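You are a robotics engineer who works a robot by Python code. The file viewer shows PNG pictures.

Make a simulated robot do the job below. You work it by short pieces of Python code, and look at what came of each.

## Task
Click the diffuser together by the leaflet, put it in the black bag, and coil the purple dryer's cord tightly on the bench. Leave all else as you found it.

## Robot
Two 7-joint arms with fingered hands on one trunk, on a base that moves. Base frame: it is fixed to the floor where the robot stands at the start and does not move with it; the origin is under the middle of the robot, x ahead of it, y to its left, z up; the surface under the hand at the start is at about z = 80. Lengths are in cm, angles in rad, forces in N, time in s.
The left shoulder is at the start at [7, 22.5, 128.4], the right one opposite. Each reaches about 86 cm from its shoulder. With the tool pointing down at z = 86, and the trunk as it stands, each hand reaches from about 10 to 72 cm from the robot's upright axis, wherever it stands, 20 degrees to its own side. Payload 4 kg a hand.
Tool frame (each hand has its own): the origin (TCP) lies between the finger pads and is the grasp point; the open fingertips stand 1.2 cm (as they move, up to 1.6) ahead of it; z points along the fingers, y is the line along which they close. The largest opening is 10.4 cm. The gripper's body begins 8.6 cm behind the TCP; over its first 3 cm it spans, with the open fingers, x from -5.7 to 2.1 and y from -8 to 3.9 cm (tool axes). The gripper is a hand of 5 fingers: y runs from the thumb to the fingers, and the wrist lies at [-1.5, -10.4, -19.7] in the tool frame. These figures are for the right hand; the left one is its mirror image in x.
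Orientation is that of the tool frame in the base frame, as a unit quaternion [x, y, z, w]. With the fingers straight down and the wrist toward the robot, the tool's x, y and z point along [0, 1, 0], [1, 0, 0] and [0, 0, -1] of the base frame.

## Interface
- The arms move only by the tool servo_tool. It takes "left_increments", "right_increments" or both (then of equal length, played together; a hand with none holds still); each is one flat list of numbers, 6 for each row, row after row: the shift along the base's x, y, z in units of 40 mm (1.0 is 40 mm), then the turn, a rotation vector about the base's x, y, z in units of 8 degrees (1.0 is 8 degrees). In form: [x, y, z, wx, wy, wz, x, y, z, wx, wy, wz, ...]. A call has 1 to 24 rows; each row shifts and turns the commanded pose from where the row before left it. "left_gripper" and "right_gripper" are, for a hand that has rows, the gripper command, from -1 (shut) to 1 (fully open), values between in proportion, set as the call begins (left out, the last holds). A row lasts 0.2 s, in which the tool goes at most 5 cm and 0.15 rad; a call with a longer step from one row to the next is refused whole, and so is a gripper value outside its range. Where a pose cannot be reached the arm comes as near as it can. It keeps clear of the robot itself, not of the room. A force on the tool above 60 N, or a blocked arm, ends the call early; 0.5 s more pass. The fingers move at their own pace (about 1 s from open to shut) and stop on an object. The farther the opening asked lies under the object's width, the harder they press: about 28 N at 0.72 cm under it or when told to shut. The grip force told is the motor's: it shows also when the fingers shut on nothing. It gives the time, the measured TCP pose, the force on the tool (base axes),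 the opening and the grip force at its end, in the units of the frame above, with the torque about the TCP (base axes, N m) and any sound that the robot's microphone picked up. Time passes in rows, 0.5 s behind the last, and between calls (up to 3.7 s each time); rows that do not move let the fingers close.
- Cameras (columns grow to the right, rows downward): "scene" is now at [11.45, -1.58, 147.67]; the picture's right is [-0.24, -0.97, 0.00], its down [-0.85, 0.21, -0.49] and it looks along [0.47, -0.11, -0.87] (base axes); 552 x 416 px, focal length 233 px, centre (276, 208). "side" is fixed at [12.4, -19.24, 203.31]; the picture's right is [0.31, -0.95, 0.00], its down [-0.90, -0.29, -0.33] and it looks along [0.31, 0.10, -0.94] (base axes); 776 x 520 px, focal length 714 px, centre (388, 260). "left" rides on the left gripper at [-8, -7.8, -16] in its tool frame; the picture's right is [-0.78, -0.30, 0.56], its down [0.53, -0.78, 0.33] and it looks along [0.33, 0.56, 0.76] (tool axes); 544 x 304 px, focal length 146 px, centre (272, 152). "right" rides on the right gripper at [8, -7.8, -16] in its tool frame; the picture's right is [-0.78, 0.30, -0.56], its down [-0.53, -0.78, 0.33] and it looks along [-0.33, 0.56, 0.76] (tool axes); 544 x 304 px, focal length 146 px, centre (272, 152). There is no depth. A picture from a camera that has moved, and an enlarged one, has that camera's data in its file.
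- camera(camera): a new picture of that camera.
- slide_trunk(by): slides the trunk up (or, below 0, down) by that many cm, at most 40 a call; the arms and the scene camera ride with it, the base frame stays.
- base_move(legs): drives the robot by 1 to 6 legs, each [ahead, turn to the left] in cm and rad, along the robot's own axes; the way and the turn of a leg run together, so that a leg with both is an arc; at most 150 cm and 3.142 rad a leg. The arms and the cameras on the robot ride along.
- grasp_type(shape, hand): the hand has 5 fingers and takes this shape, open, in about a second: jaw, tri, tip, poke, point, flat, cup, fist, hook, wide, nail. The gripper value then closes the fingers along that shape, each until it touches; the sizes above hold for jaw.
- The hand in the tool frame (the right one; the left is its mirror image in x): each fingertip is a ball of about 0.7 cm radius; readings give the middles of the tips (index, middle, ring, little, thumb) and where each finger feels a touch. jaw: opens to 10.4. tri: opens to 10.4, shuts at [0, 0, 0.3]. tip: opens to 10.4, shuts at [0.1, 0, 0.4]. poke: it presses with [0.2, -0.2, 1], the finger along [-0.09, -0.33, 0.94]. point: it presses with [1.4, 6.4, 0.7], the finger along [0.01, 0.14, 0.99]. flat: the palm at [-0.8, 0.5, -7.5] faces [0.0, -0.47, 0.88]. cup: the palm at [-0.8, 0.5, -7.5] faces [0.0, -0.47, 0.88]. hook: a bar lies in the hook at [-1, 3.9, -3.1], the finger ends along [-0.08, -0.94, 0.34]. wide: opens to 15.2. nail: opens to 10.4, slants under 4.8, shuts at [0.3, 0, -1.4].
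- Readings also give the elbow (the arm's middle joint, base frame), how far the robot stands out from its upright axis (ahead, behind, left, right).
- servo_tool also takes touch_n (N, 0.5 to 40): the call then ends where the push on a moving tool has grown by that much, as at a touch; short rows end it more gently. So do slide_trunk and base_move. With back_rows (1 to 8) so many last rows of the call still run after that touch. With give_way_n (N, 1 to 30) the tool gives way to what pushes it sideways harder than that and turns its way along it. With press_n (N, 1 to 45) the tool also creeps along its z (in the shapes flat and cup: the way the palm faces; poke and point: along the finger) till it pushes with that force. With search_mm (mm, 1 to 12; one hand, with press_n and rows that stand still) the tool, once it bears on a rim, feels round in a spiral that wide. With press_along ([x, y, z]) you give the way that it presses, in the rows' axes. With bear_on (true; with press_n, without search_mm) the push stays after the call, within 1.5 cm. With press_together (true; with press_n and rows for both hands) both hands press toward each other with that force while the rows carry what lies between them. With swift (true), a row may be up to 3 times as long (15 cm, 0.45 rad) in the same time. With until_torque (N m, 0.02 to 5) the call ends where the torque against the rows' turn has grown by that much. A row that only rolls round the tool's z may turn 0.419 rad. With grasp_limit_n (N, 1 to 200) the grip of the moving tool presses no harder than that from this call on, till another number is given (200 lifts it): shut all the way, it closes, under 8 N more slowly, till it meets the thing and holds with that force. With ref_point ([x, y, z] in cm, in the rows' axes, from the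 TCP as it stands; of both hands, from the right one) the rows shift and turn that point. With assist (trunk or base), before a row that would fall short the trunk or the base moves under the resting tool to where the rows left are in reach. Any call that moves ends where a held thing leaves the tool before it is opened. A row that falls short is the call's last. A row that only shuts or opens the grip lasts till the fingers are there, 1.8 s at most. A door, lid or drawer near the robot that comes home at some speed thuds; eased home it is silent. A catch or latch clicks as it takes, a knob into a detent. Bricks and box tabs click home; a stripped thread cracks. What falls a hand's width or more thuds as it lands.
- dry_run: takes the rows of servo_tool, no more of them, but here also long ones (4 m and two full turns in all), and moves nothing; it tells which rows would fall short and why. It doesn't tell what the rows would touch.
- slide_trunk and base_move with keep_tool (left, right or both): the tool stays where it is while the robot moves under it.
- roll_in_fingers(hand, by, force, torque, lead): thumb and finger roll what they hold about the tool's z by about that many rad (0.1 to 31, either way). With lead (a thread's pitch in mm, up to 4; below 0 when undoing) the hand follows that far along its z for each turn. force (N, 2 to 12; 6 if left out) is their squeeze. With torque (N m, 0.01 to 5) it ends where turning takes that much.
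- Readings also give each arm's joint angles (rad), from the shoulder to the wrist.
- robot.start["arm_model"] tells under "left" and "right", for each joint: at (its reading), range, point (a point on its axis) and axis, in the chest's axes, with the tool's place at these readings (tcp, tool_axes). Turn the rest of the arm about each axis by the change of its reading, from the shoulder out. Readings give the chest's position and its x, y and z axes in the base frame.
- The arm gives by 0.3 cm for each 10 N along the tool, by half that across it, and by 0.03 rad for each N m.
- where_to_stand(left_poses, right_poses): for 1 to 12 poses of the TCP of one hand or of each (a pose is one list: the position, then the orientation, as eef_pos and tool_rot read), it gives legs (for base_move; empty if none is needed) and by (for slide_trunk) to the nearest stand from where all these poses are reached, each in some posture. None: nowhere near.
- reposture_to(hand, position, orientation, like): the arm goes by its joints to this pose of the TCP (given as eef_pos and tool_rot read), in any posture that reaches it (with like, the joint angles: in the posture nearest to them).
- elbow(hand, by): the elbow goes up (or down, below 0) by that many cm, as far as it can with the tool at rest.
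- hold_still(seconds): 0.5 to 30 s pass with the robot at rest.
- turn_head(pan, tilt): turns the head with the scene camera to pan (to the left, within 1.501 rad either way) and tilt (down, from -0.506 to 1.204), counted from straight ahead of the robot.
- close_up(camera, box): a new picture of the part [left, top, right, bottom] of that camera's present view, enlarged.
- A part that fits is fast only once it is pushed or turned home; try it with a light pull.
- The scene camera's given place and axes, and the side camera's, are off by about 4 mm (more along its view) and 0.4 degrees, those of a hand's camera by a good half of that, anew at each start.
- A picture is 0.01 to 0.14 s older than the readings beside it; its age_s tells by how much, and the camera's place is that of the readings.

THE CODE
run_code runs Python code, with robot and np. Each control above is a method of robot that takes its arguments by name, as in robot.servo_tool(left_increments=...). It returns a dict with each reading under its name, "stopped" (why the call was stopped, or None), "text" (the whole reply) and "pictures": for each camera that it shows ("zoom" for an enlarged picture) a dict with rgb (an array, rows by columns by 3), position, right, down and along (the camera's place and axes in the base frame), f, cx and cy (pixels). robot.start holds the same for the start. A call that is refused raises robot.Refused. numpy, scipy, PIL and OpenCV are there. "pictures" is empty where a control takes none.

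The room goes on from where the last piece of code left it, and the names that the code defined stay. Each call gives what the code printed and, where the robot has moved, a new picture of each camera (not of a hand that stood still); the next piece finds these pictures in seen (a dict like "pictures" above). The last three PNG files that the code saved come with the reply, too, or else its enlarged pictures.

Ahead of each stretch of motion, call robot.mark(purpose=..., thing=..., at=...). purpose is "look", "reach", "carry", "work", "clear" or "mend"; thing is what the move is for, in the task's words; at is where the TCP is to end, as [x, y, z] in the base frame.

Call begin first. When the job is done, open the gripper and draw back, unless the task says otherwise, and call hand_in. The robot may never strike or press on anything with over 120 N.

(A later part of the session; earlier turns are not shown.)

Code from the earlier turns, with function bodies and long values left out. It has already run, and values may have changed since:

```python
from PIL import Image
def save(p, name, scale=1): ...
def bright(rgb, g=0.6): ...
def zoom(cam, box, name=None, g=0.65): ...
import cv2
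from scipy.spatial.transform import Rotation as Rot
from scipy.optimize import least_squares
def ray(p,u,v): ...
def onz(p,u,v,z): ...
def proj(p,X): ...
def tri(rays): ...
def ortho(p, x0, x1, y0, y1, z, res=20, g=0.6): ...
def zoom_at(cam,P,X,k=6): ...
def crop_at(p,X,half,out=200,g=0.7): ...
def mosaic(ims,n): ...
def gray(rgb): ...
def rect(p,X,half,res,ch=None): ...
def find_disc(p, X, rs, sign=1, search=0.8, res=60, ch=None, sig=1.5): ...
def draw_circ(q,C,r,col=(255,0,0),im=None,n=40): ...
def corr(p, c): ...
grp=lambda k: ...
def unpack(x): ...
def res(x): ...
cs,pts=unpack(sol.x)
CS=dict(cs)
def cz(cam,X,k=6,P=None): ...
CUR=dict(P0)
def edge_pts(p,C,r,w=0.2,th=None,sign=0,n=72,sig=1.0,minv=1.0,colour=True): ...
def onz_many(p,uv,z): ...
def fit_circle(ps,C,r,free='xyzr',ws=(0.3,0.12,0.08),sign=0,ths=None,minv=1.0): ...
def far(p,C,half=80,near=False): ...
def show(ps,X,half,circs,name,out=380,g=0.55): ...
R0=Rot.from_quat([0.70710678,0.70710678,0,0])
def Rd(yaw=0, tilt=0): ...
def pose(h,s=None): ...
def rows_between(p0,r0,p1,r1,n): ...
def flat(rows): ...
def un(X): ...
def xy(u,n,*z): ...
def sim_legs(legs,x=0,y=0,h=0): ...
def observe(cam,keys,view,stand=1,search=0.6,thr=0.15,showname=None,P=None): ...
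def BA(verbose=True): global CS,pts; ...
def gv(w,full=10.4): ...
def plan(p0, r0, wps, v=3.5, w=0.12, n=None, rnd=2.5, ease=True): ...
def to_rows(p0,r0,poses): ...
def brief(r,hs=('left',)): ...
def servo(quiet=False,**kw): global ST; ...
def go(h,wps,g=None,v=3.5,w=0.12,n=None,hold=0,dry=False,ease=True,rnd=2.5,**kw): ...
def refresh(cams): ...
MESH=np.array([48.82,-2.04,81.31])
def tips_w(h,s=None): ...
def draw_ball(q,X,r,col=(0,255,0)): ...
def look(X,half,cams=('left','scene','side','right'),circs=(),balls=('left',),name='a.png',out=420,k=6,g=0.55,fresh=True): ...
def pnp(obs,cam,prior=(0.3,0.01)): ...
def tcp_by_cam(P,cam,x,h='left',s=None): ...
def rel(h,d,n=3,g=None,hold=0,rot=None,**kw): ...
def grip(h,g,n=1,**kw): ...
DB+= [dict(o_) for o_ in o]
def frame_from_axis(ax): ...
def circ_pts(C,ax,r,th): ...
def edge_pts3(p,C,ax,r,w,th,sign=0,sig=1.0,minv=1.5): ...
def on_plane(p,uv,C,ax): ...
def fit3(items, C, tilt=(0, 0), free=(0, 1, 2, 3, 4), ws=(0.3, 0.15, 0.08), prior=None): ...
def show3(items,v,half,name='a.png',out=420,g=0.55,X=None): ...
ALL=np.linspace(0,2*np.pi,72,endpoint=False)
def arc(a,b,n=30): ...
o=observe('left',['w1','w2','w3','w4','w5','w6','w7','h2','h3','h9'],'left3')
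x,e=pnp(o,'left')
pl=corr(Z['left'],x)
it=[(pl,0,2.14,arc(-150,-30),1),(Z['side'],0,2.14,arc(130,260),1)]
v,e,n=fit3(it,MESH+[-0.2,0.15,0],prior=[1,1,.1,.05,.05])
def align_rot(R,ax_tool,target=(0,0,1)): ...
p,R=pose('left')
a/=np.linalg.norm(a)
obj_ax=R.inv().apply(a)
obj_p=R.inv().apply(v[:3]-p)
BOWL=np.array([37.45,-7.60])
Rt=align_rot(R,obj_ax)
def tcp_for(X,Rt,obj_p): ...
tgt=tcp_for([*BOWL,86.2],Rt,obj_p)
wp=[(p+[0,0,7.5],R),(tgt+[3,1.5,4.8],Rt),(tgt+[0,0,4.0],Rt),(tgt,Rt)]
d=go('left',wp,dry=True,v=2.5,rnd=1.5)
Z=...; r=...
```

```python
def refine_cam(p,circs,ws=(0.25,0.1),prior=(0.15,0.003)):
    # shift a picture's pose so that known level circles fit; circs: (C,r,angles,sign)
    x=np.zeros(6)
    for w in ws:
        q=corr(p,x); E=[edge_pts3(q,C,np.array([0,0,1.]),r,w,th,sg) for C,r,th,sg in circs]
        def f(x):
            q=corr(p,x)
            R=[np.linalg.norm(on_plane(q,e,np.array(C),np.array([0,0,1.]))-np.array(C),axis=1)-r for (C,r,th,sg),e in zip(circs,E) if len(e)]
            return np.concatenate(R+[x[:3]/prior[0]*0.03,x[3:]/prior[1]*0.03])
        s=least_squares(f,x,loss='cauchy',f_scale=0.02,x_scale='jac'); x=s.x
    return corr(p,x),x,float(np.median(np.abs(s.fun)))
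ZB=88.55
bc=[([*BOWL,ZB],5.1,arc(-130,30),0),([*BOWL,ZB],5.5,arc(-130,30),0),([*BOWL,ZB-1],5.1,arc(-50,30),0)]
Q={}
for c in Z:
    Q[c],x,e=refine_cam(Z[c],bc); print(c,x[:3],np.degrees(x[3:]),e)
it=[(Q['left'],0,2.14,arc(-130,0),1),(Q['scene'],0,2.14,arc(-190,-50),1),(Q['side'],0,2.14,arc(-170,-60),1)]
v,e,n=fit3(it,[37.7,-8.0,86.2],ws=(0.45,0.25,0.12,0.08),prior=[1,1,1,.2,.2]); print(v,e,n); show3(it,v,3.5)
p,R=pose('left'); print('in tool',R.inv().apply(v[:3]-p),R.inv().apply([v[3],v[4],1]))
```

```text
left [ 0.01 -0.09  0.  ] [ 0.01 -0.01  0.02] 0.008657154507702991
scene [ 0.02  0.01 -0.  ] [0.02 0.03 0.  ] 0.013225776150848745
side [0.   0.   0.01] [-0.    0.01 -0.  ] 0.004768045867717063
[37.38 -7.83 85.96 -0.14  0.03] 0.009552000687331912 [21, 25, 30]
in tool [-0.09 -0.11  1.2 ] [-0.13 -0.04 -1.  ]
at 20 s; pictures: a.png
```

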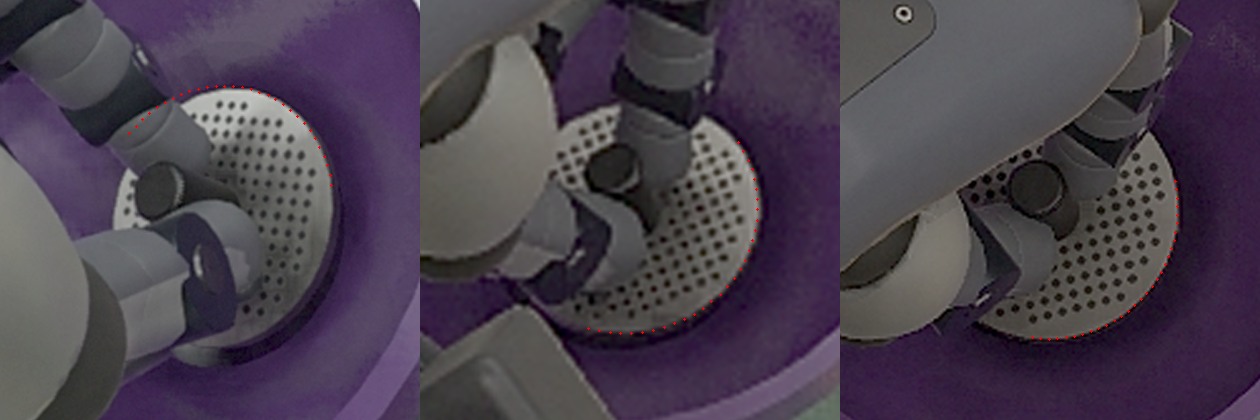

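```python
qs=[crop_at(Q[c],v[:3],3.5,420) for c in ('left','scene','side')]
top,e=tri([ray(qs[0],160,190),ray(qs[1],195,167),ray(qs[2],194,186)]); print(top,e,(top-v[:3])/np.linalg.norm(top-v[:3]),np.linalg.norm(top-v[:3]))
print('top in tool',R.inv().apply(top-p))
```

```text
[37.39 -7.64 87.42] [0.022519105335858346, 0.03838915604911808, 0.0439706522420852] [0.   0.13 0.99] 1.474389921130989
top in tool [-0.06 -0.04 -0.27]
at 20 s; pictures: none, as the robot has not moved
```

```python
it=[(Q['left'],0,2.14,arc(-140,-25),1),(Q['scene'],0,2.14,arc(-190,-50),1),(Q['side'],0,2.14,arc(-170,-60),1),(Q['left'],0,2.14,arc(60,100,10),1),(Q['scene'],0,2.14,arc(20,70,10),1)]
for c in Q: it.append((Q[c],1.72,0.47,ALL[::3],0))
v,e,n=fit3(it,[37.42,-7.9,85.72],tilt=(-0.02,0.13),ws=(0.2,0.12,0.08),prior=[1,1,1,.2,.2]); print(v,e,n); show3(it,v,3.2)
print('in tool',R.inv().apply(v[:3]-p),R.inv().apply([v[3],v[4],1]))
```

```text
[37.38 -7.86 85.76 -0.02  0.13] 0.009294096488825343 [30, 23, 30, 0, 5, 24, 14, 22]
in tool [-0.09 -0.13  1.4 ] [ 0.01  0.02 -1.01]
at 20 s; pictures: a.png
```

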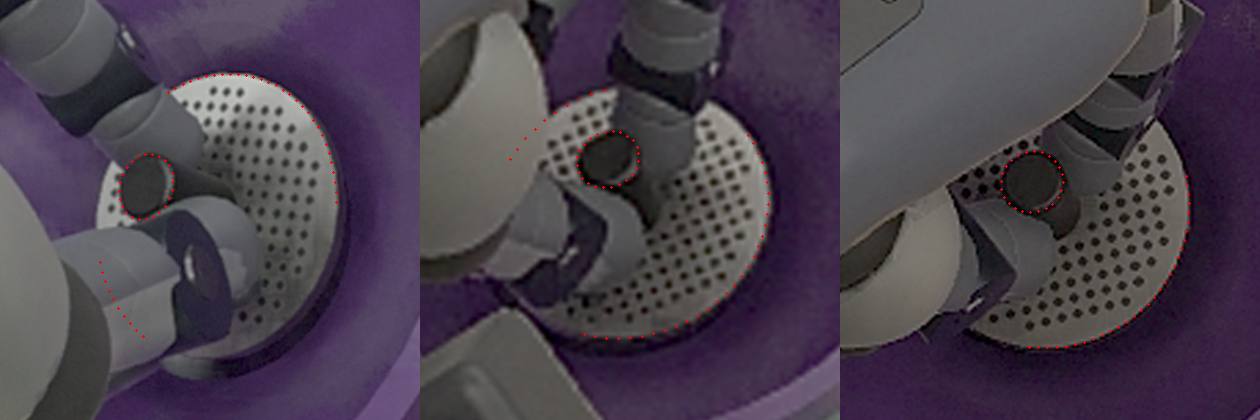

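```python
obj_ax=R.inv().apply([v[3],v[4],1]); obj_ax/=np.linalg.norm(obj_ax); obj_p=R.inv().apply(v[:3]-p)
Rt=align_rot(R,obj_ax); tgt=tcp_for([*BOWL,85.55],Rt,obj_p); print(tgt)
r=go('left',[(tgt,Rt)],n=3,ease=False)
robot.mark(purpose='work',thing='mesh filter',at=list(map(float,tgt-[0,0,1.0])))
r=servo(left_increments=[0]*6*8,press_n=6)
print(r['left_fingertips'])
Z=look([*BOWL,85.5],6.5,cams=('left','scene','side'),circs=[[*BOWL,84.66,2.14],[*BOWL,88.55,5.1]],out=430,k=4,g=0.45,balls=())
```

```text
[37.57 -7.57 86.95]
left t 21.5 pos [37.66 -7.63 87.09] rpy [  0.76  -1.57 -25.02] F [0.4, -0.2, 0.0] M [-0.02, 0.0, -0.03] w 0.43 grip 10.2 elbow(un) [ 0.22 15.19 97.33]
   >> left_touch: [[-0.05, 0.35, 0.42], -, -, -, [-0.16, -0.6, 0.3]] | left joints allow a turn about the tool's z of: [4.538, -0.698]
left t 23.6 pos [37.48 -7.9  85.99] rpy [  0.55  -1.7  -25.33] F [-2.3, -2.6, 6.0] M [0.0, 0.04, 0.01] w 0.38 grip 20.0 elbow(un) [ 0.   15.08 97.25]
   >> left_mean force: [-1.44, -2.09, 2.8] | left_touch: [[0.07, 0.3, 0.31], -, -, -, [0.26, -0.72, 0.29]] | right_mean force: [0.02, -0.08, -0.14] | left joints allow a turn about the tool's z of: [4.538, -0.698] | heard: snap
[[-0.21, 0.58, 0.4], [0.9, -0.28, -5.87], [2.52, -0.44, -6.59], [3.7, -0.59, -7.12], [0.34, -0.99, 0.15]]
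at 24 s; pictures: scene, left, side, a.png
```

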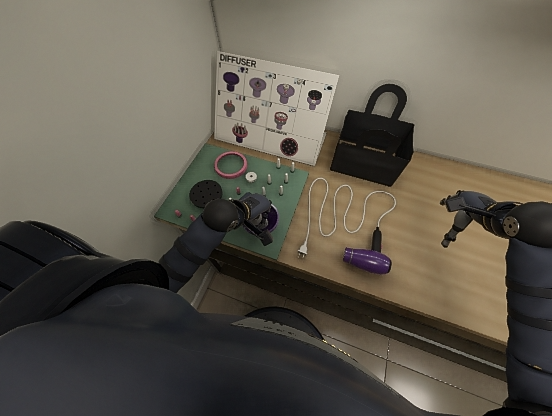

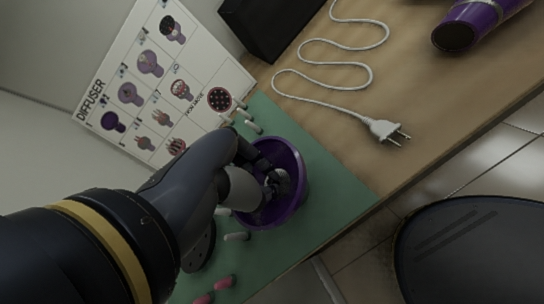

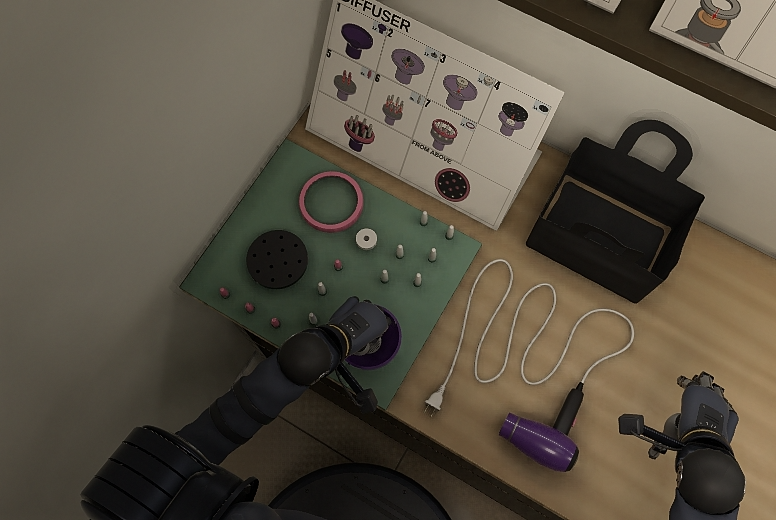

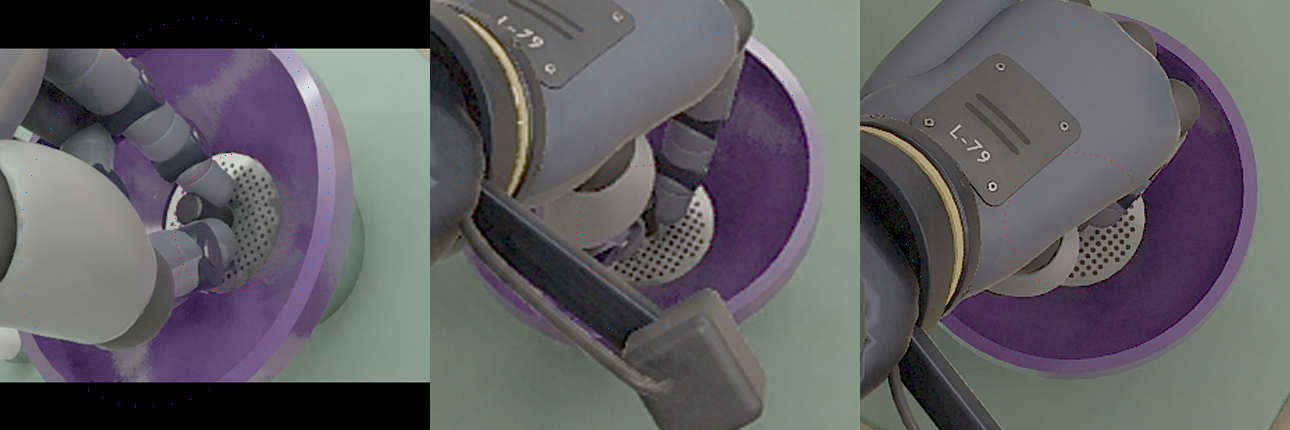

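```python
Z=look([*BOWL,82.5],7,cams=('left','scene'),circs=[[*BOWL,80.95,2.6],[*BOWL,80.95,3.5],[*BOWL,80.95,4.5]],out=620,k=4,g=0.5,balls=())
```

```text
at 24 s; pictures: a.png
```

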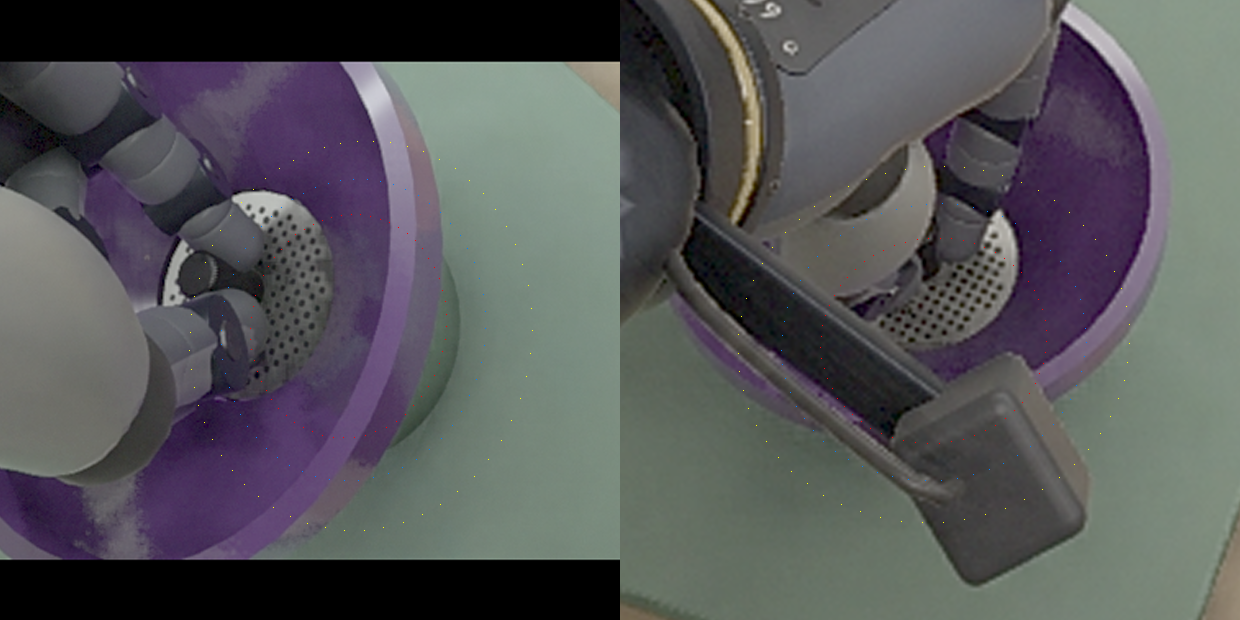

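```python
def seq(h,rows,g=None,**kw):
    a={h+'_increments':flat(rows)}
    if g is not None: a[h+'_gripper']=g
    return servo(**a,**kw)
def shift(d): return list(np.array(d,float)/4)+[0,0,0]
Z6=[0]*6
HUB=pts['hub'].copy(); print(HUB)
p,R=pose('left')
robot.mark(purpose='clear',thing='mesh filter',at=list(map(float,p+[0,0,3.5])))
r=seq('left',[Z6,Z6,shift([0,0,0.7]),shift([0,0,1.4]),shift([0,0,1.4])],g=gv(2.0))
Rh=Rd(-15)
robot.mark(purpose='reach',thing='white hub',at=[*map(float,HUB[:2]),83.3])
p,R=pose('left')
wp=[(p+[0.8,0.3,2.5],R),(np.array([*HUB[:2],90])+[-1.5,-0.5,0],Rh),(np.array([*HUB[:2],85.8]),Rh)]
r=go('left',wp,g=gv(5.4),v=3.2); print(r['left_fingertips'])
refresh(['left','scene','side'])
o=observe('left',['w1','w2','w3','w4','w5','w6','p1','hub','h1','h2','h3','w7'],'left4')
x,e=pnp(o,'left'); print(x[:3],np.degrees(x[3:]),e)
pb=[cz('side',np.array([*BOWL,87]),5),cz('scene',np.array([*BOWL,87]),6)]
c1=fit_circle(pb,[*BOWL,ZB],5.1,'xy',ths=[far(p,BOWL,110) for p in pb],ws=(0.2,0.1));print('rim in',c1)
c2=fit_circle(pb,[*c1[0][:2],84.66],2.14,'xyz',sign=1,ws=(0.2,0.1));print('mesh',c2)
show(pb,np.array([*BOWL,86]),6.5,[c1[0],c2[0]],'a.png',500,0.5)
```

```text
[55.64 -1.02 83.33]
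left t 26.7 pos [37.73 -7.56 89.37] rpy [  0.55  -1.7  -25.33] F [-0.4, 0.5, -0.5] M [-0.01, 0.0, 0.01] w 2.02 grip 0.1 elbow(un) [ 1.18 15.73 97.3 ]
   >> left joints allow a turn about the tool's z of: [4.363, -0.873]
left t 29.1 pos [55.52 -0.97 85.59] rpy [ -0.04   0.32 -15.11] F [-0.2, -0.1, -0.3] M [0.02, -0.02, 0.0] w 5.26 grip 0.1 elbow(un) [14.34 16.27 98.3 ]
   >> left joints allow a turn about the tool's z of: [3.142, -3.316]
[[0.03, 3.39, 0.37], [0.81, -0.37, -4.8], [2.48, -0.71, -5.63], [3.7, -0.8, -6.21], [-0.05, -3.43, 0.27]]
left w1 0.28 [-0.01  0.1 ]
left w2 0.31 [-0.02  0.11]
left w3 0.31 [0.01 0.08]
left w4 0.33 [0.01 0.1 ]
left w5 0.28 [0.04 0.07]
left w6 0.33 [0.02 0.09]
left p1 0.25 [0.01 0.06]
left hub 0.39 [0.   0.07]
left h1 0.51 [0.   0.05]
left h2 0.52 [0.01 0.04]
[ 0.05 -0.03 -0.07] [ 0.07 -0.02  0.02] 0.005865217203777735
rim in (array([37.51, -7.57, 88.55,  5.1 ]), 0.015003878516170133, [40, 40])
mesh (array([37.55, -7.55, 84.68,  2.14]), 0.010063872392133355, [72, 72])
at 29 s; pictures: scene, left, side, a.png
```

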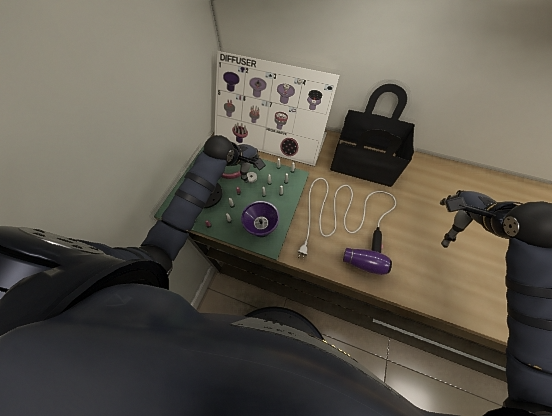

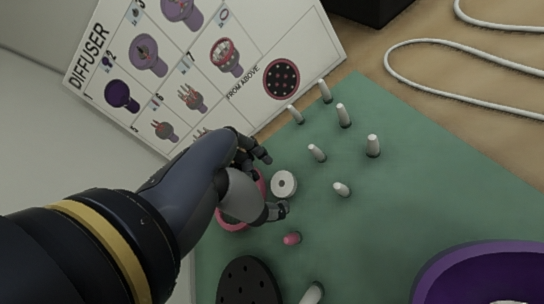

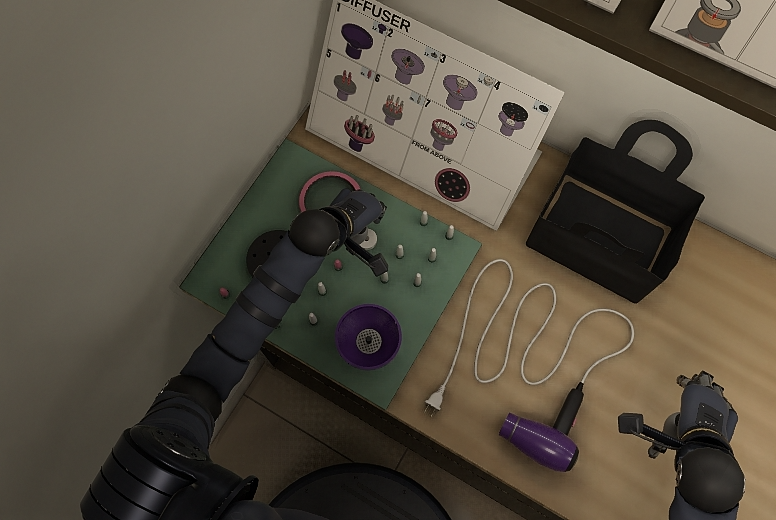

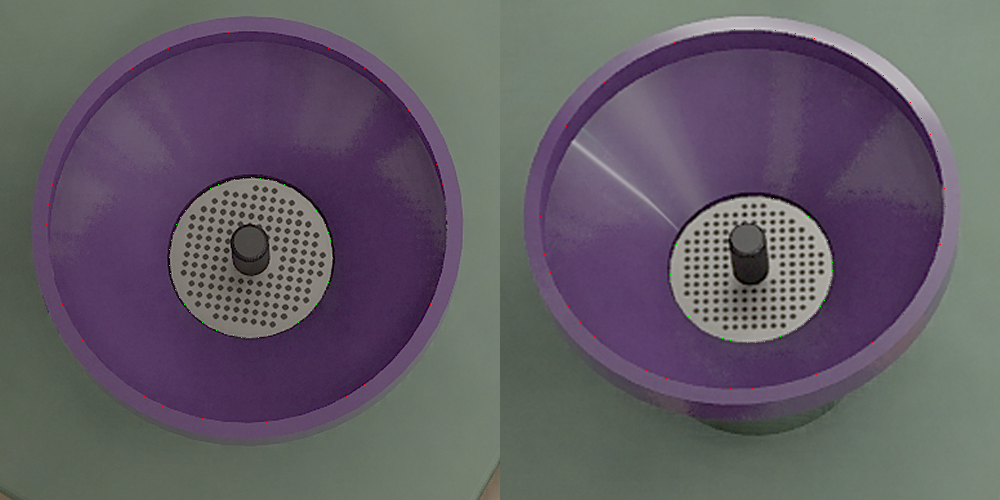

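```python
HE_p=np.array([-8,-7.8,-16.]); 
_a=np.array([0.3343,0.5557,0.7612]);_r=np.array([-0.7767,-0.2950,0.5566]);_a/=np.linalg.norm(_a);_r-=_a*(_r@_a);_r/=np.linalg.norm(_r)
HE_R=np.array([_r,np.cross(_a,_r),_a]).T
def tcp_from(q):
    # q: corrected left camera pose -> TCP pose
    Rc=np.array([q['right'],q['down'],q['along']]).T
    Rm=HE_R@Rot.from_rotvec(CS['left'][3:]).as_matrix(); pm=HE_p+HE_R@CS['left'][:3]
    Rt=Rc@Rm.T
    return q['position']-Rt@pm,Rot.from_matrix(Rt)
def rpy(R): return (R*R0.inv()).as_euler('xyz',degrees=True)
DB+=o
pc_,Rc_=tcp_from(corr(o[0]['P'],CS['left']+x)); p,R=pose('left'); print(pc_,rpy(Rc_),p,rpy(R))
pe=0.7*pc_+0.3*p
d=np.array([*HUB[:2],83.27])-pe; print(d)
r=rel('left',d,n=4)
r=grip('left',-1,grasp_limit_n=10); print(r['left_fingertips'])
Z=look([*HUB[:2],83],4,cams=('left','scene','side'),circs=[[*HUB,1.9]],out=430,balls=())
```

```text
[55.56 -1.18 85.63] [ -0.08   0.3  -15.14] [55.52 -0.97 85.59] [ -0.04   0.32 -15.11]
[ 0.09  0.1  -2.35]
left t 30.3 pos [55.72 -0.96 83.24] rpy [ -0.04   0.32 -14.95] F [0.1, 0.5, 0.1] M [-0.02, 0.02, -0.01] w 5.26 grip 0.1 elbow(un) [13.83 15.98 97.95]
   >> left joints allow a turn about the tool's z of: [2.443, -3.142]
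left t 31.6 pos [55.74 -0.95 83.28] rpy [ -0.04   0.32 -14.95] F [-0.6, -0.4, 0.4] M [-0.01, -0.02, -0.03] w 3.32 grip 9.9 elbow(un) [13.83 15.98 97.95]
   >> left_mean force: [-0.14, 0.02, 0.15] | left_touch: [[0.0, 1.7, 0.42], -, -, -, [-0.09, -2.01, 0.33]] | right_mean force: [0.17, 0.0, -0.22] | left joints allow a turn about the tool's z of: [2.443, -3.142]
[[-0.07, 2.21, 0.49], [0.75, -0.4, -4.95], [2.48, -0.73, -5.7], [3.64, -0.84, -6.31], [0.05, -2.59, 0.28]]
at 32 s; pictures: scene, left, side, a.png
```

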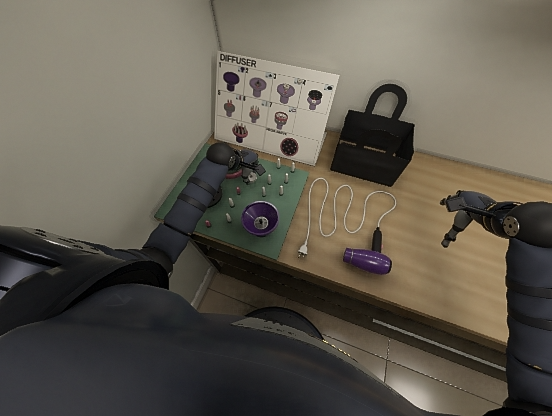

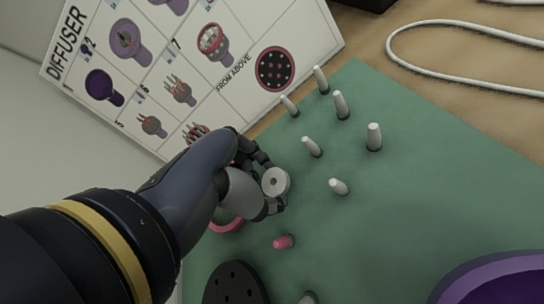

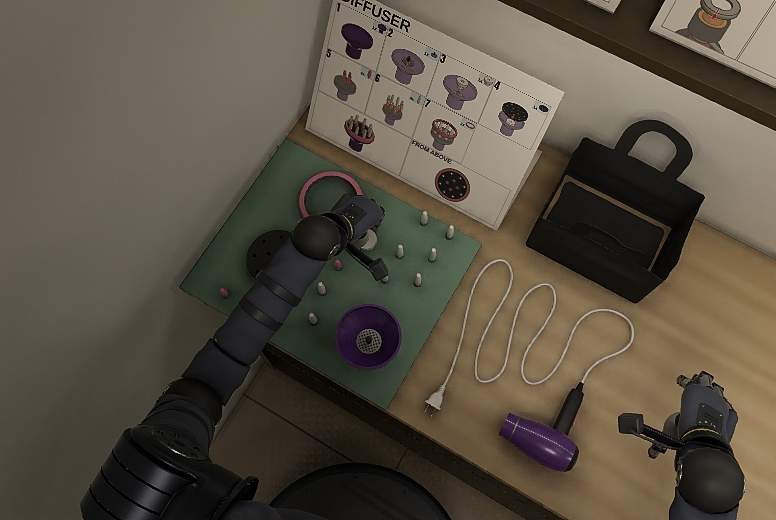

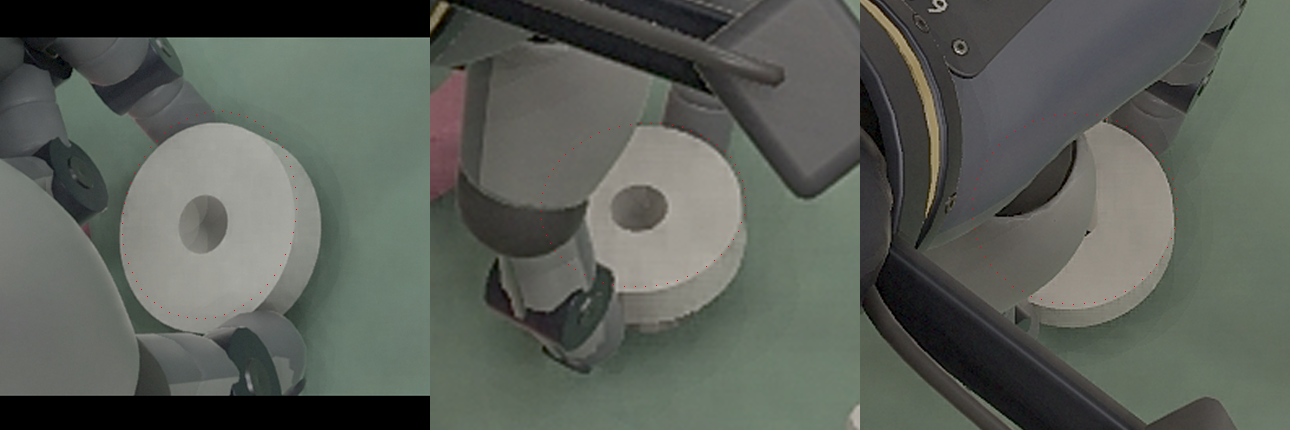

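```python
BOWL=np.array([37.53,-7.56])
p,R=pose('left')
obj_p=np.array([-0.04,-0.16,-0.05])
tgt=tcp_for([*BOWL,89.35],R,obj_p)
robot.mark(purpose='carry',thing='white hub',at=list(map(float,tgt-[0,0,2.3])))
wp=[(p+[-0.5,0,5],R),(p+[-7,-2.5,9.2],R),(tgt+[0,0,3.2],R),(tgt,R)]
r=go('left',wp,v=3,rnd=1.5); print(r['left_fingertips'])
Z=look([*BOWL,88],6.5,cams=('left','scene','side'),circs=[[*BOWL,89.35,1.9],[*BOWL,ZB,5.1]],out=430,k=4,g=0.5,balls=())
```

```text
left t 34.3 pos [37.63 -7.56 89.28] rpy [ -0.04   0.32 -14.95] F [0.0, -0.3, -1.0] M [-0.01, 0.03, 0.04] w 3.23 grip 10.2 elbow(un) [ 1.89 13.44 96.4 ]
   >> left_touch: [[0.1, 1.82, 0.4], -, -, -, [-0.1, -2.04, 0.24]] | left joints allow a turn about the tool's z of: [4.538, -0.873]
[[-0.02, 2.15, 0.39], [0.87, -0.2, -5.94], [2.51, -0.37, -6.67], [3.64, -0.51, -7.12], [0.02, -2.49, 0.16]]
at 34 s; pictures: scene, left, side, a.png
```

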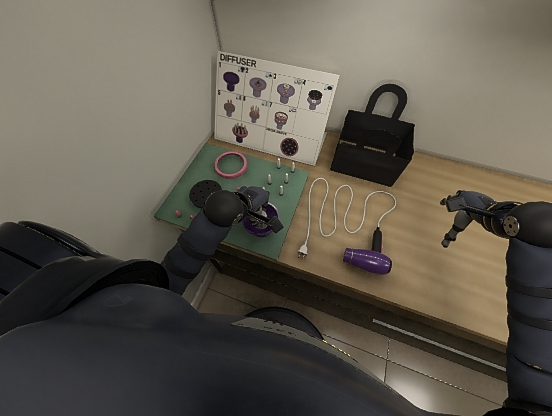

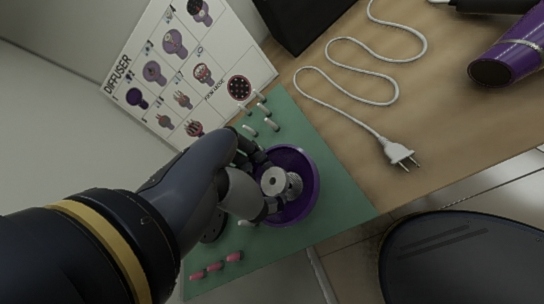

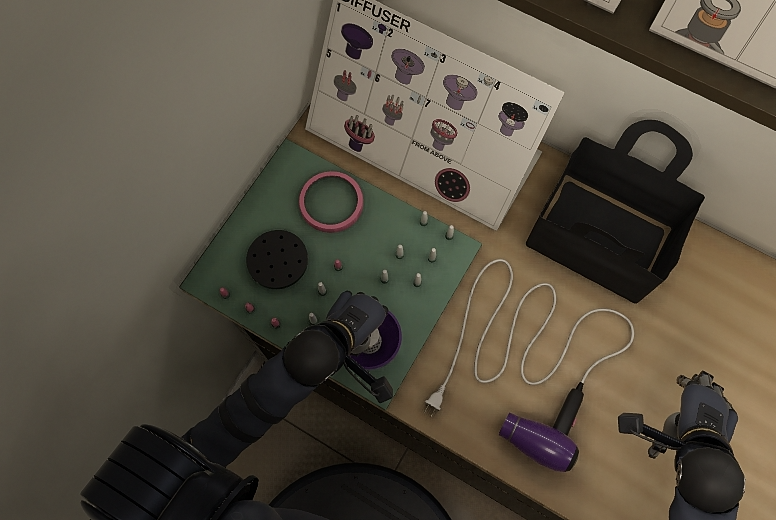

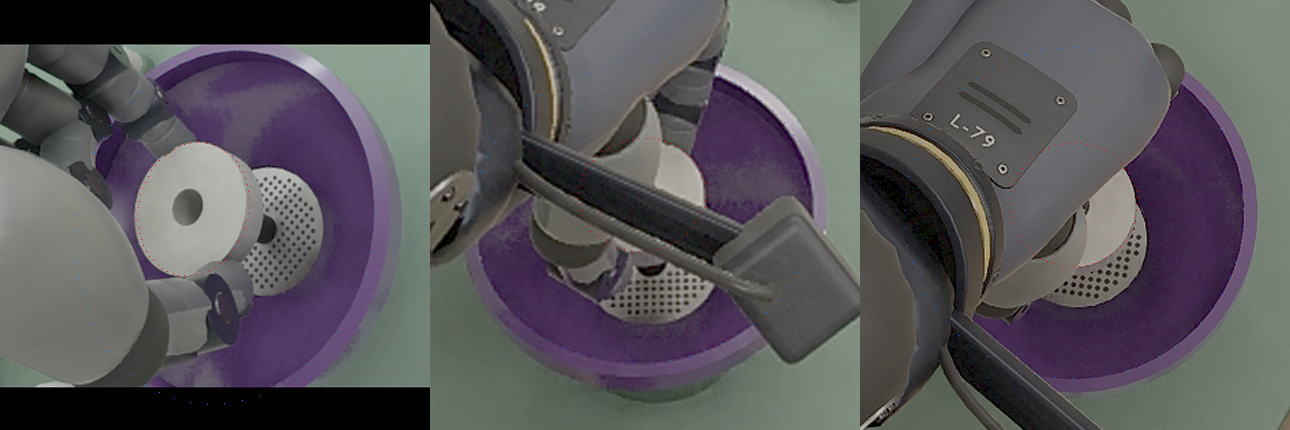

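```python
bc=[([*BOWL,ZB],5.1,arc(-130,30),0),([*BOWL,ZB],5.5,arc(-130,30),0),([*BOWL,84.68],2.14,arc(-150,-40),1)]
Z['left']=cz('left',np.array([*BOWL,88]),3.5)
Q={}
for c in Z:
    Q[c],x,e=refine_cam(Z[c],bc); print(c,x[:3],np.degrees(x[3:]),e)
it=[(Q['left'],0,1.9,arc(-150,150,60),0),(Q['left'],0,0.53,ALL[::2],-1),(Q['left'],-1.02,1.9,arc(-130,-70,16),0),(Q['side'],0,1.9,arc(-120,-50),0),(Q['scene'],0,1.9,arc(-70,-20,16),0)]
v,e,n=fit3(it,[*BOWL,89.35],ws=(0.25,0.12,0.08),prior=[1,1,1,.2,.2]); print(v,e,n); show3(it,v,3.2)
p,R=pose('left'); print('in tool',R.inv().apply(v[:3]-p),R.inv().apply([v[3],v[4],1])); print(tcp_from(Q['left'])[0],p)
```

```text
left [-0.13  0.02 -0.27] [-0.02  0.28 -0.02] 0.010912309586258662
scene [ 0.01 -0.01 -0.02] [-0.    0.02 -0.01] 0.01366176709200495
side [-0.03 -0.05  0.  ] [-0.02  0.01 -0.02] 0.00634720253539367
[37.37 -7.53 89.67  0.01  0.  ] 0.012318614334248745 [59, 36, 12, 30, 14]
in tool [-0.03 -0.26 -0.39] [ 0.    0.01 -1.  ]
[37.45 -7.66 89.47] [37.63 -7.56 89.28]
at 34 s; pictures: a.png
```

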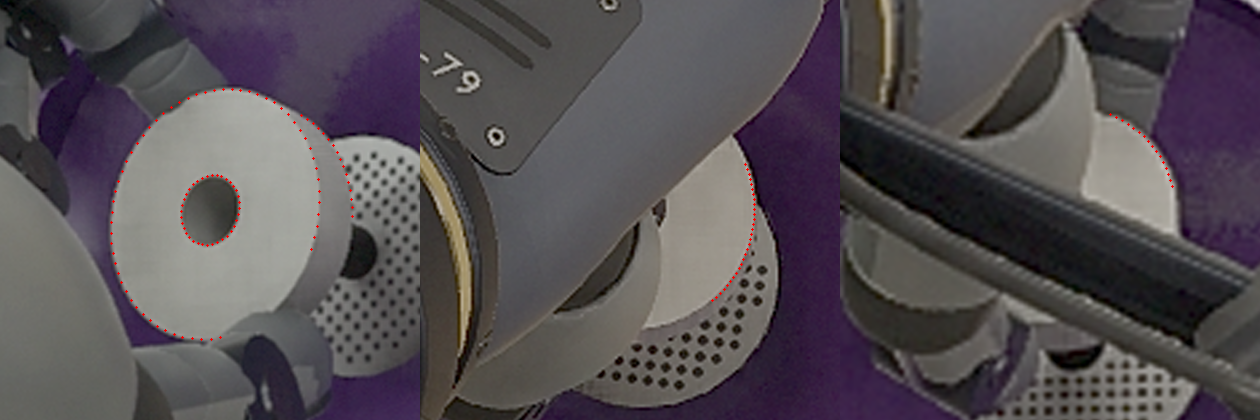

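```python
robot.mark(purpose='work',thing='white hub',at=[37.7,-7.55,86.8])
r=rel('left',[0.18,-0.02,-0.6],n=2)
r=servo(left_increments=[0]*6*11,press_n=7,press_along=[0,0,-1]); print(r['left_fingertips'])
Z=look([*BOWL,87],6.5,cams=('left','scene','side'),circs=[[*BOWL,87.06,1.9],[*BOWL,ZB,5.1]],out=430,k=3.5,g=0.5,balls=())
```

```text
left t 34.9 pos [37.81 -7.57 88.76] rpy [ -0.04   0.32 -14.95] F [-0.4, 0.2, 0.0] M [0.01, 0.01, 0.0] w 3.22 grip 9.6 elbow(un) [ 1.66 13.64 96.5 ]
   >> left_touch: [[0.1, 1.85, 0.36], -, -, -, [0.01, -1.93, 0.18]] | left joints allow a turn about the tool's z of: [4.363, -0.873]
left t 37.3 pos [37.8  -7.65 86.88] rpy [ -0.16  -0.02 -15.11] F [-0.2, -0.7, 6.4] M [0.01, 0.04, -0.02] w 3.34 grip 10.0 elbow(un) [ 0.69 13.56 96.95]
   >> left_mean force: [-0.83, -0.56, 1.95] | left_touch: [[0.08, 1.63, 0.37], -, -, -, [-0.16, -1.98, 0.26]] | right_mean force: [-0.21, 0.12, -0.18] | left joints allow a turn about the tool's z of: [4.363, -0.698] | heard: snap
[[0.03, 2.14, 0.42], [0.87, -0.2, -5.94], [2.51, -0.37, -6.67], [3.64, -0.51, -7.12], [0.05, -2.59, 0.22]]
at 37 s; pictures: scene, left, side, a.png
```

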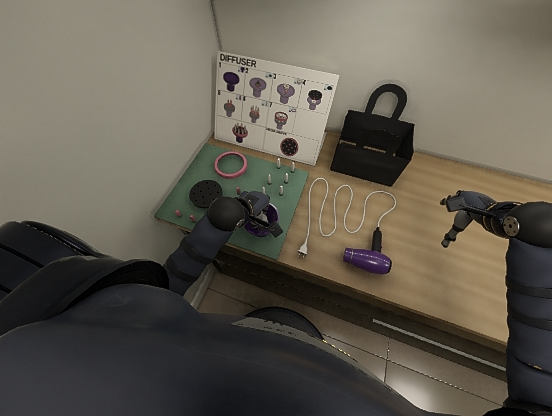

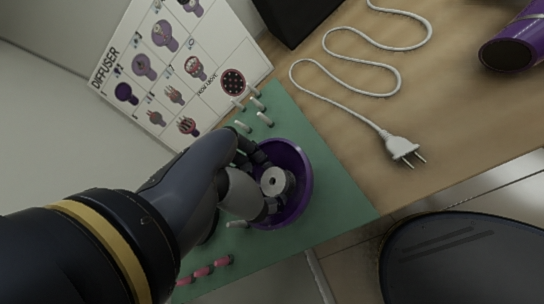

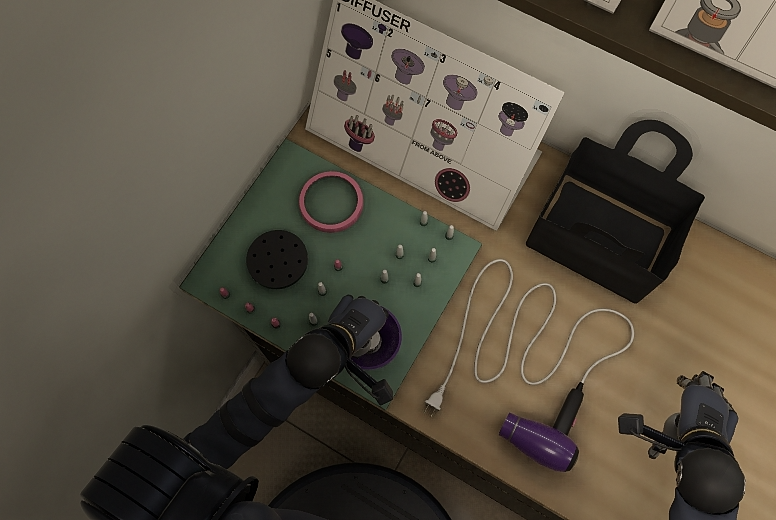

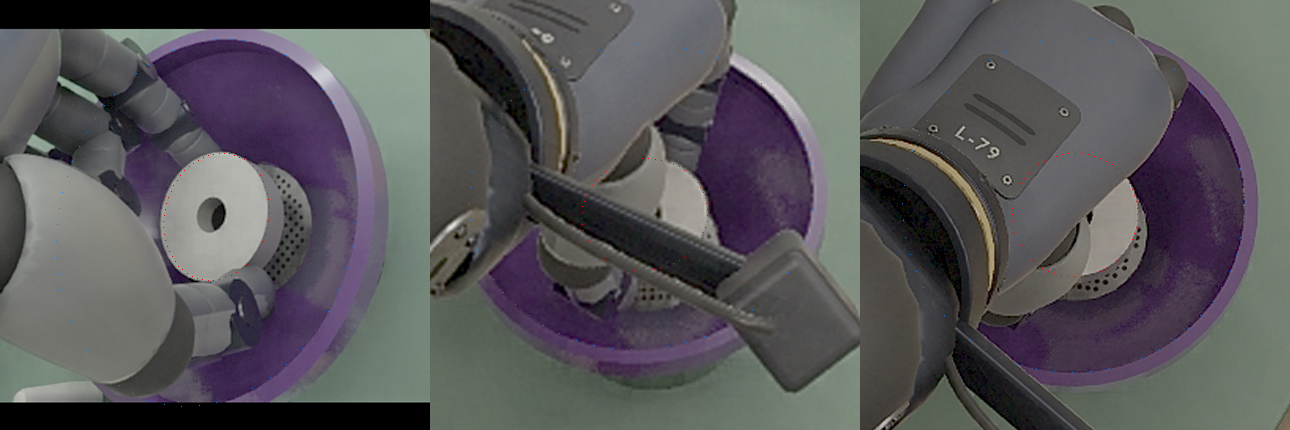

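```python
r=rel('left',[0,0,0.7],n=2,hold=1)
refresh(['scene','side','left'])
pb=[cz('side',np.array([*BOWL,87]),5),cz('scene',np.array([*BOWL,87]),6),cz('left',np.array([*BOWL,87]),3.5)]
c1=fit_circle(pb,[*BOWL,ZB+0.5],5.5,'xyz',ths=[arc(-150,-20),arc(-170,-100),arc(-130,20)],ws=(0.25,0.1));print('rim',c1)
show(pb,np.array([*BOWL,87]),6.5,[c1[0],[*BOWL,ZB,5.5]],'a.png',430,0.5)
```

```text
left t 38.0 pos [37.8  -7.56 87.14] rpy [ -0.2    0.3  -14.95] F [-1.7, 0.3, -0.3] M [0.04, 0.01, 0.03] w 3.33 grip 10.0 elbow(un) [ 1.1  13.64 96.83]
   >> left_touch: [[0.14, 1.74, 0.46], -, -, -, [-0.13, -1.98, 0.21]] | left joints allow a turn about the tool's z of: [4.363, -0.698]
rim (array([37.57, -7.42, 88.82,  5.5 ]), 0.00996306949306236, [30, 18, 6])
at 38 s; pictures: scene, left, side, a.png
```

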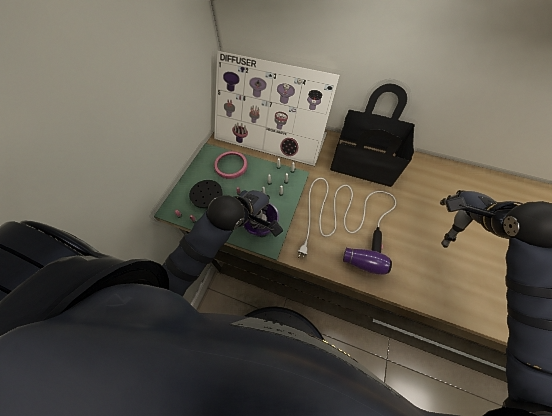

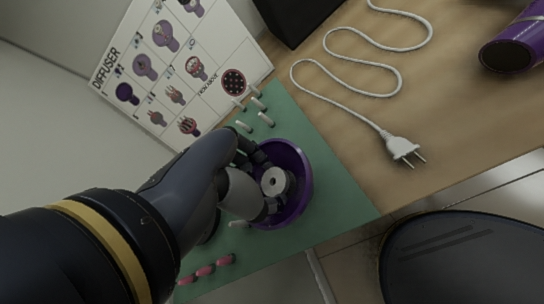

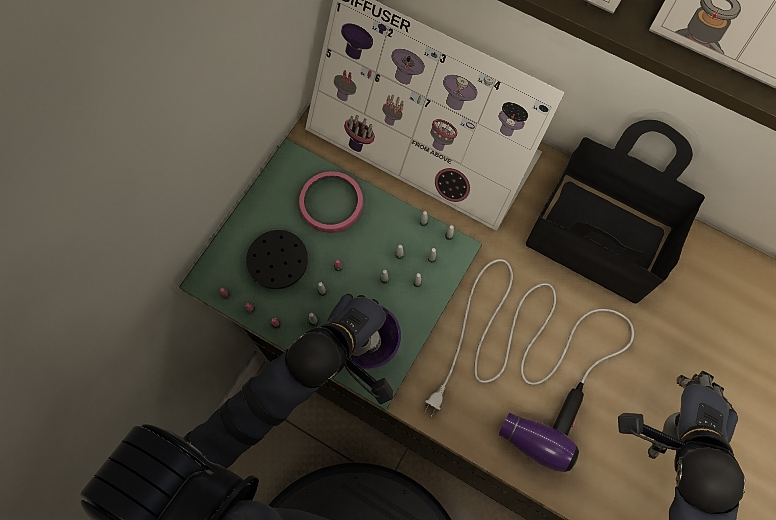

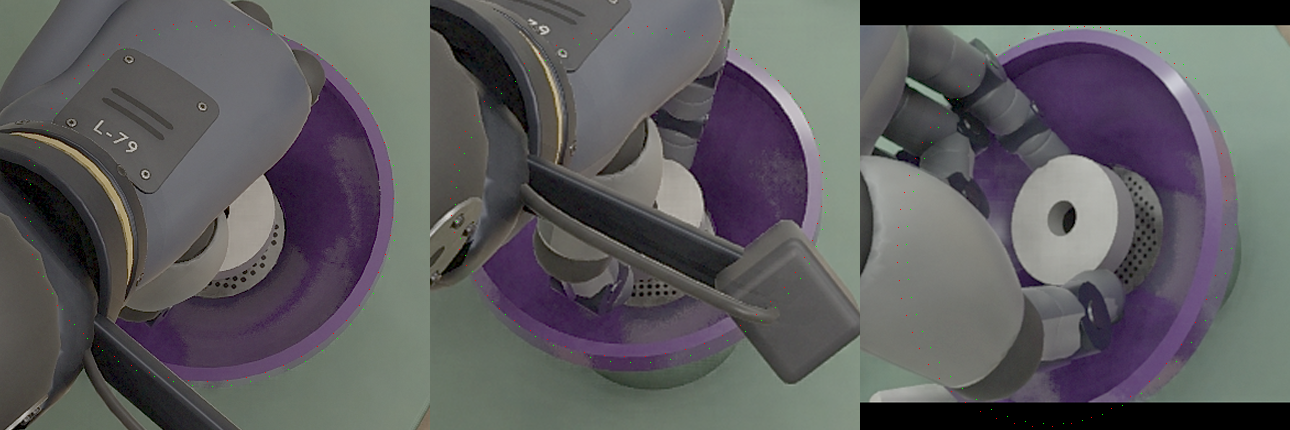

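```python
r=rel('left',[0,0,-0.4],n=2,touch_n=3)
p,R=pose('left')
robot.mark(purpose='clear',thing='white hub',at=list(map(float,p+[1,2.5,7])))
r=seq('left',[Z6,Z6,shift([0,0,0.8]),shift([0,0,1.8]),shift([0.3,0.8,2.4]),shift([0.7,1.7,2.0])],g=gv(4.4))
PL=np.mean([pts['h%d'%i] for i in range(12)],0); print(PL)
robot.mark(purpose='reach',thing='black plate',at=[*map(float,PL[:2]),82.3])
r=robot.grasp_type(shape='wide',hand='left'); ST=r; print(r['left_fingertips'],r['left_gripper_width'])
Rp=Rd(-23)
p,R=pose('left')
t=np.array([*PL[:2],86.0])-Rp.apply([0.4,-0.15,0])
wp=[(t+[-1.5,-3,6],Rp),(t,Rp)]
d=go('left',wp,dry=True)
r=go('left',wp,g=gv(12.8,15.2)); print(r['left_fingertips'])
print(tips_w('left'))
```

```text
left t 39.3 pos [37.67 -7.85 87.13] rpy [ -0.2    0.3  -14.95] F [0.2, 0.0, 0.8] M [-0.01, 0.02, -0.01] w 3.32 grip 10.0 elbow(un) [ 1.11 13.49 96.88]
   >> left_touch: [[0.05, 1.68, 0.35], -, -, -, [0.01, -2.03, 0.35]] | left joints allow a turn about the tool's z of: [4.363, -0.698] | stopped in row 2 (left hand): the force on the tool changed by as much as was asked; the commanded pose now lies on the row's line, as far along as the tool got
   STOPPED: stopped in row 2 (left hand): the force on the tool changed by as much as was asked; the commanded pose now lies on the row's line, as far along as the tool got
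left t 41.6 pos [38.84 -5.06 94.13] rpy [ -0.29   0.37 -15.12] F [0.0, -0.3, 0.9] M [-0.02, 0.0, 0.0] w 4.5 grip 0.0 elbow(un) [ 4.37 14.97 96.92]
   >> left joints allow a turn about the tool's z of: [4.363, -1.222]
[47.27 13.12 82.65]
[[-0.52, 8.03, -1.27], [1.14, 7.97, -1.14], [2.77, 7.53, -1.06], [4.45, 7.03, -2.89], [0.17, -8.16, -1.3]] 14.79
9 every row is in reach
left fingertips at the last pose, as now bent (base frame): [[54.5, 9.0, 87.2], [55.0, 10.6, 87.0], [55.1, 12.3, 87.2], [55.3, 14.1, 88.9], [39.7, 16.0, 87.2]]
left t 44.8 pos [47.18 12.73 85.89] rpy [  0.03  -0.16 -22.59] F [0.0, -0.6, -0.2] M [-0.02, 0.01, -0.03] w 12.82 grip 0.0 elbow(un) [  2.68  23.36 100.72]
   >> left joints allow a turn about the tool's z of: [3.142, -4.363]
[[-0.62, 7.0, -0.45], [1.1, 7.13, -0.37], [2.73, 7.26, -0.79], [4.35, 6.82, -2.69], [0.01, -7.17, -0.47]]
[[53.4   9.47 86.36]
 [54.18 11.01 86.28]
 [54.93 12.46 86.7 ]
 [55.14 14.13 88.6 ]
 [40.56 15.49 86.34]]
at 45 s; pictures: scene, left, side
```

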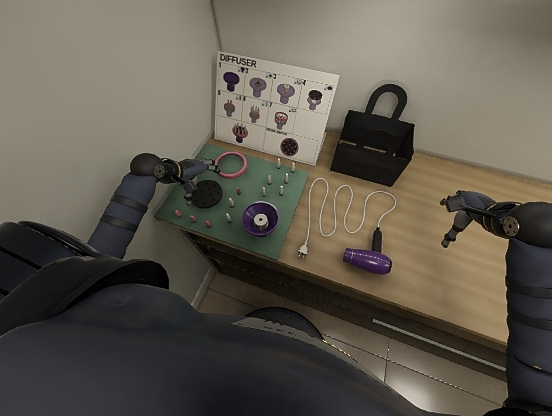

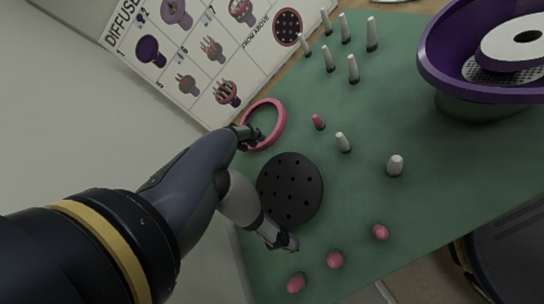

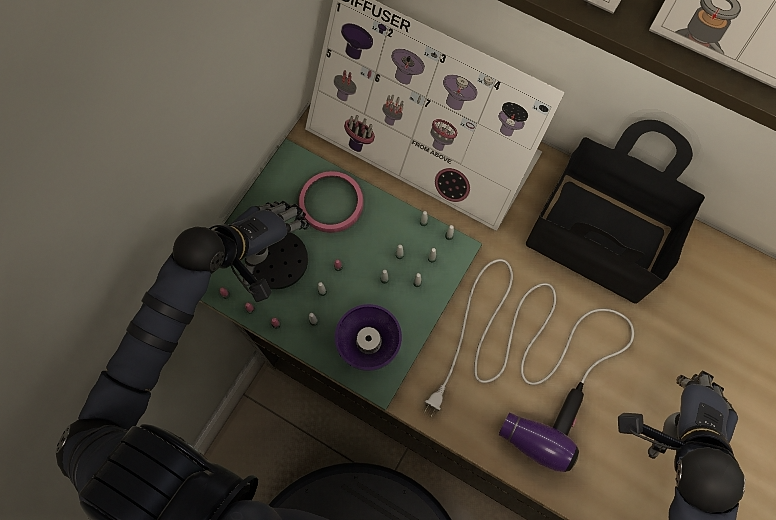

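```python
CUR.update(seen)
o=observe('left',['w4','w5','w6','p1','p2','p3','p4','w7','w8','h0','h1','h2','h3','h4','h9'],'left5',showname='b.png')
x,e=pnp(o,'left'); print(x[:3],np.degrees(x[3:]),e)
pc_,Rc_=tcp_from(corr(o[0]['P'],CS['left']+x)); p,R=pose('left'); print(pc_,rpy(Rc_),p,rpy(R))
pb=[cz('side',np.array([*BOWL,87]),5),cz('scene',np.array([*BOWL,87]),6)]
c1=fit_circle(pb,[*BOWL,ZB],5.1,'xy',ths=[far(p_,BOWL,110) for p_ in pb],ws=(0.3,0.1));print('rim in',c1)
c2=fit_circle(pb,[*c1[0][:2],87.06],1.9,'xyz',sign=1,ths=[far(p_,BOWL,90) for p_ in pb],ws=(0.2,0.1));print('hub',c2)
BOWL=c1[0][:2].copy()
pl=corr(corr(zoom('left',[400,0,544,135]),CS['left']),x)
c3=fit_circle([pl],[*BOWL,80.95],2.7,'r',ths=[far(pl,BOWL,60,True)],ws=(0.3,0.1));print('neck',c3)
c4=fit_circle([pl],[*BOWL,87.3],5.5,'z',ths=[far(pl,BOWL,25,True)],ws=(0.2,0.1));print('wall low',c4)
show([pl],np.array([*BOWL,85]),9,[c1[0],c2[0],c3[0],c4[0]],'a.png',700,0.5)
```

```text
left w4 0.32 [-0.04 -0.03]
left w5 0.35 [-0.07  0.  ]
left w6 0.33 [-0.08 -0.02]
left p1 0.26 [-0.06  0.06]
left p2 0.27 [-0.12  0.18]
left p3 0.26 [-0.14  0.16]
left p4 0.23 [-0.15  0.11]
left w7 0.33 [-0.1   0.06]
left w8 0.32 [-0.13  0.05]
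left h0 0.48 [-0.05  0.13]
left h1 0.49 [-0.06  0.12]
left h2 0.54 [-0.07  0.11]
left h3 0.55 [-0.09  0.12]
left h4 0.51 [-0.1   0.13]
left h9 0.54 [-0.08  0.12]
[ 0.04 -0.09  0.17] [ 0.04  0.01 -0.08] 0.005840543562816696
[47.2  12.61 85.88] [  0.03  -0.11 -22.73] [47.18 12.73 85.89] [  0.03  -0.16 -22.59]
rim in (array([37.44, -7.59, 88.55,  5.1 ]), 0.017211354839475668, [40, 40])
hub (array([37.47, -7.58, 87.15,  1.9 ]), 0.008828476909904182, [40, 40])
neck (array([37.44, -7.59, 80.95,  2.83]), 0.04094684459907638, [37])
wall low (array([37.44, -7.59, 87.53,  5.5 ]), 0.009152299692172683, [40])
at 45 s; pictures: b.png, a.png
```

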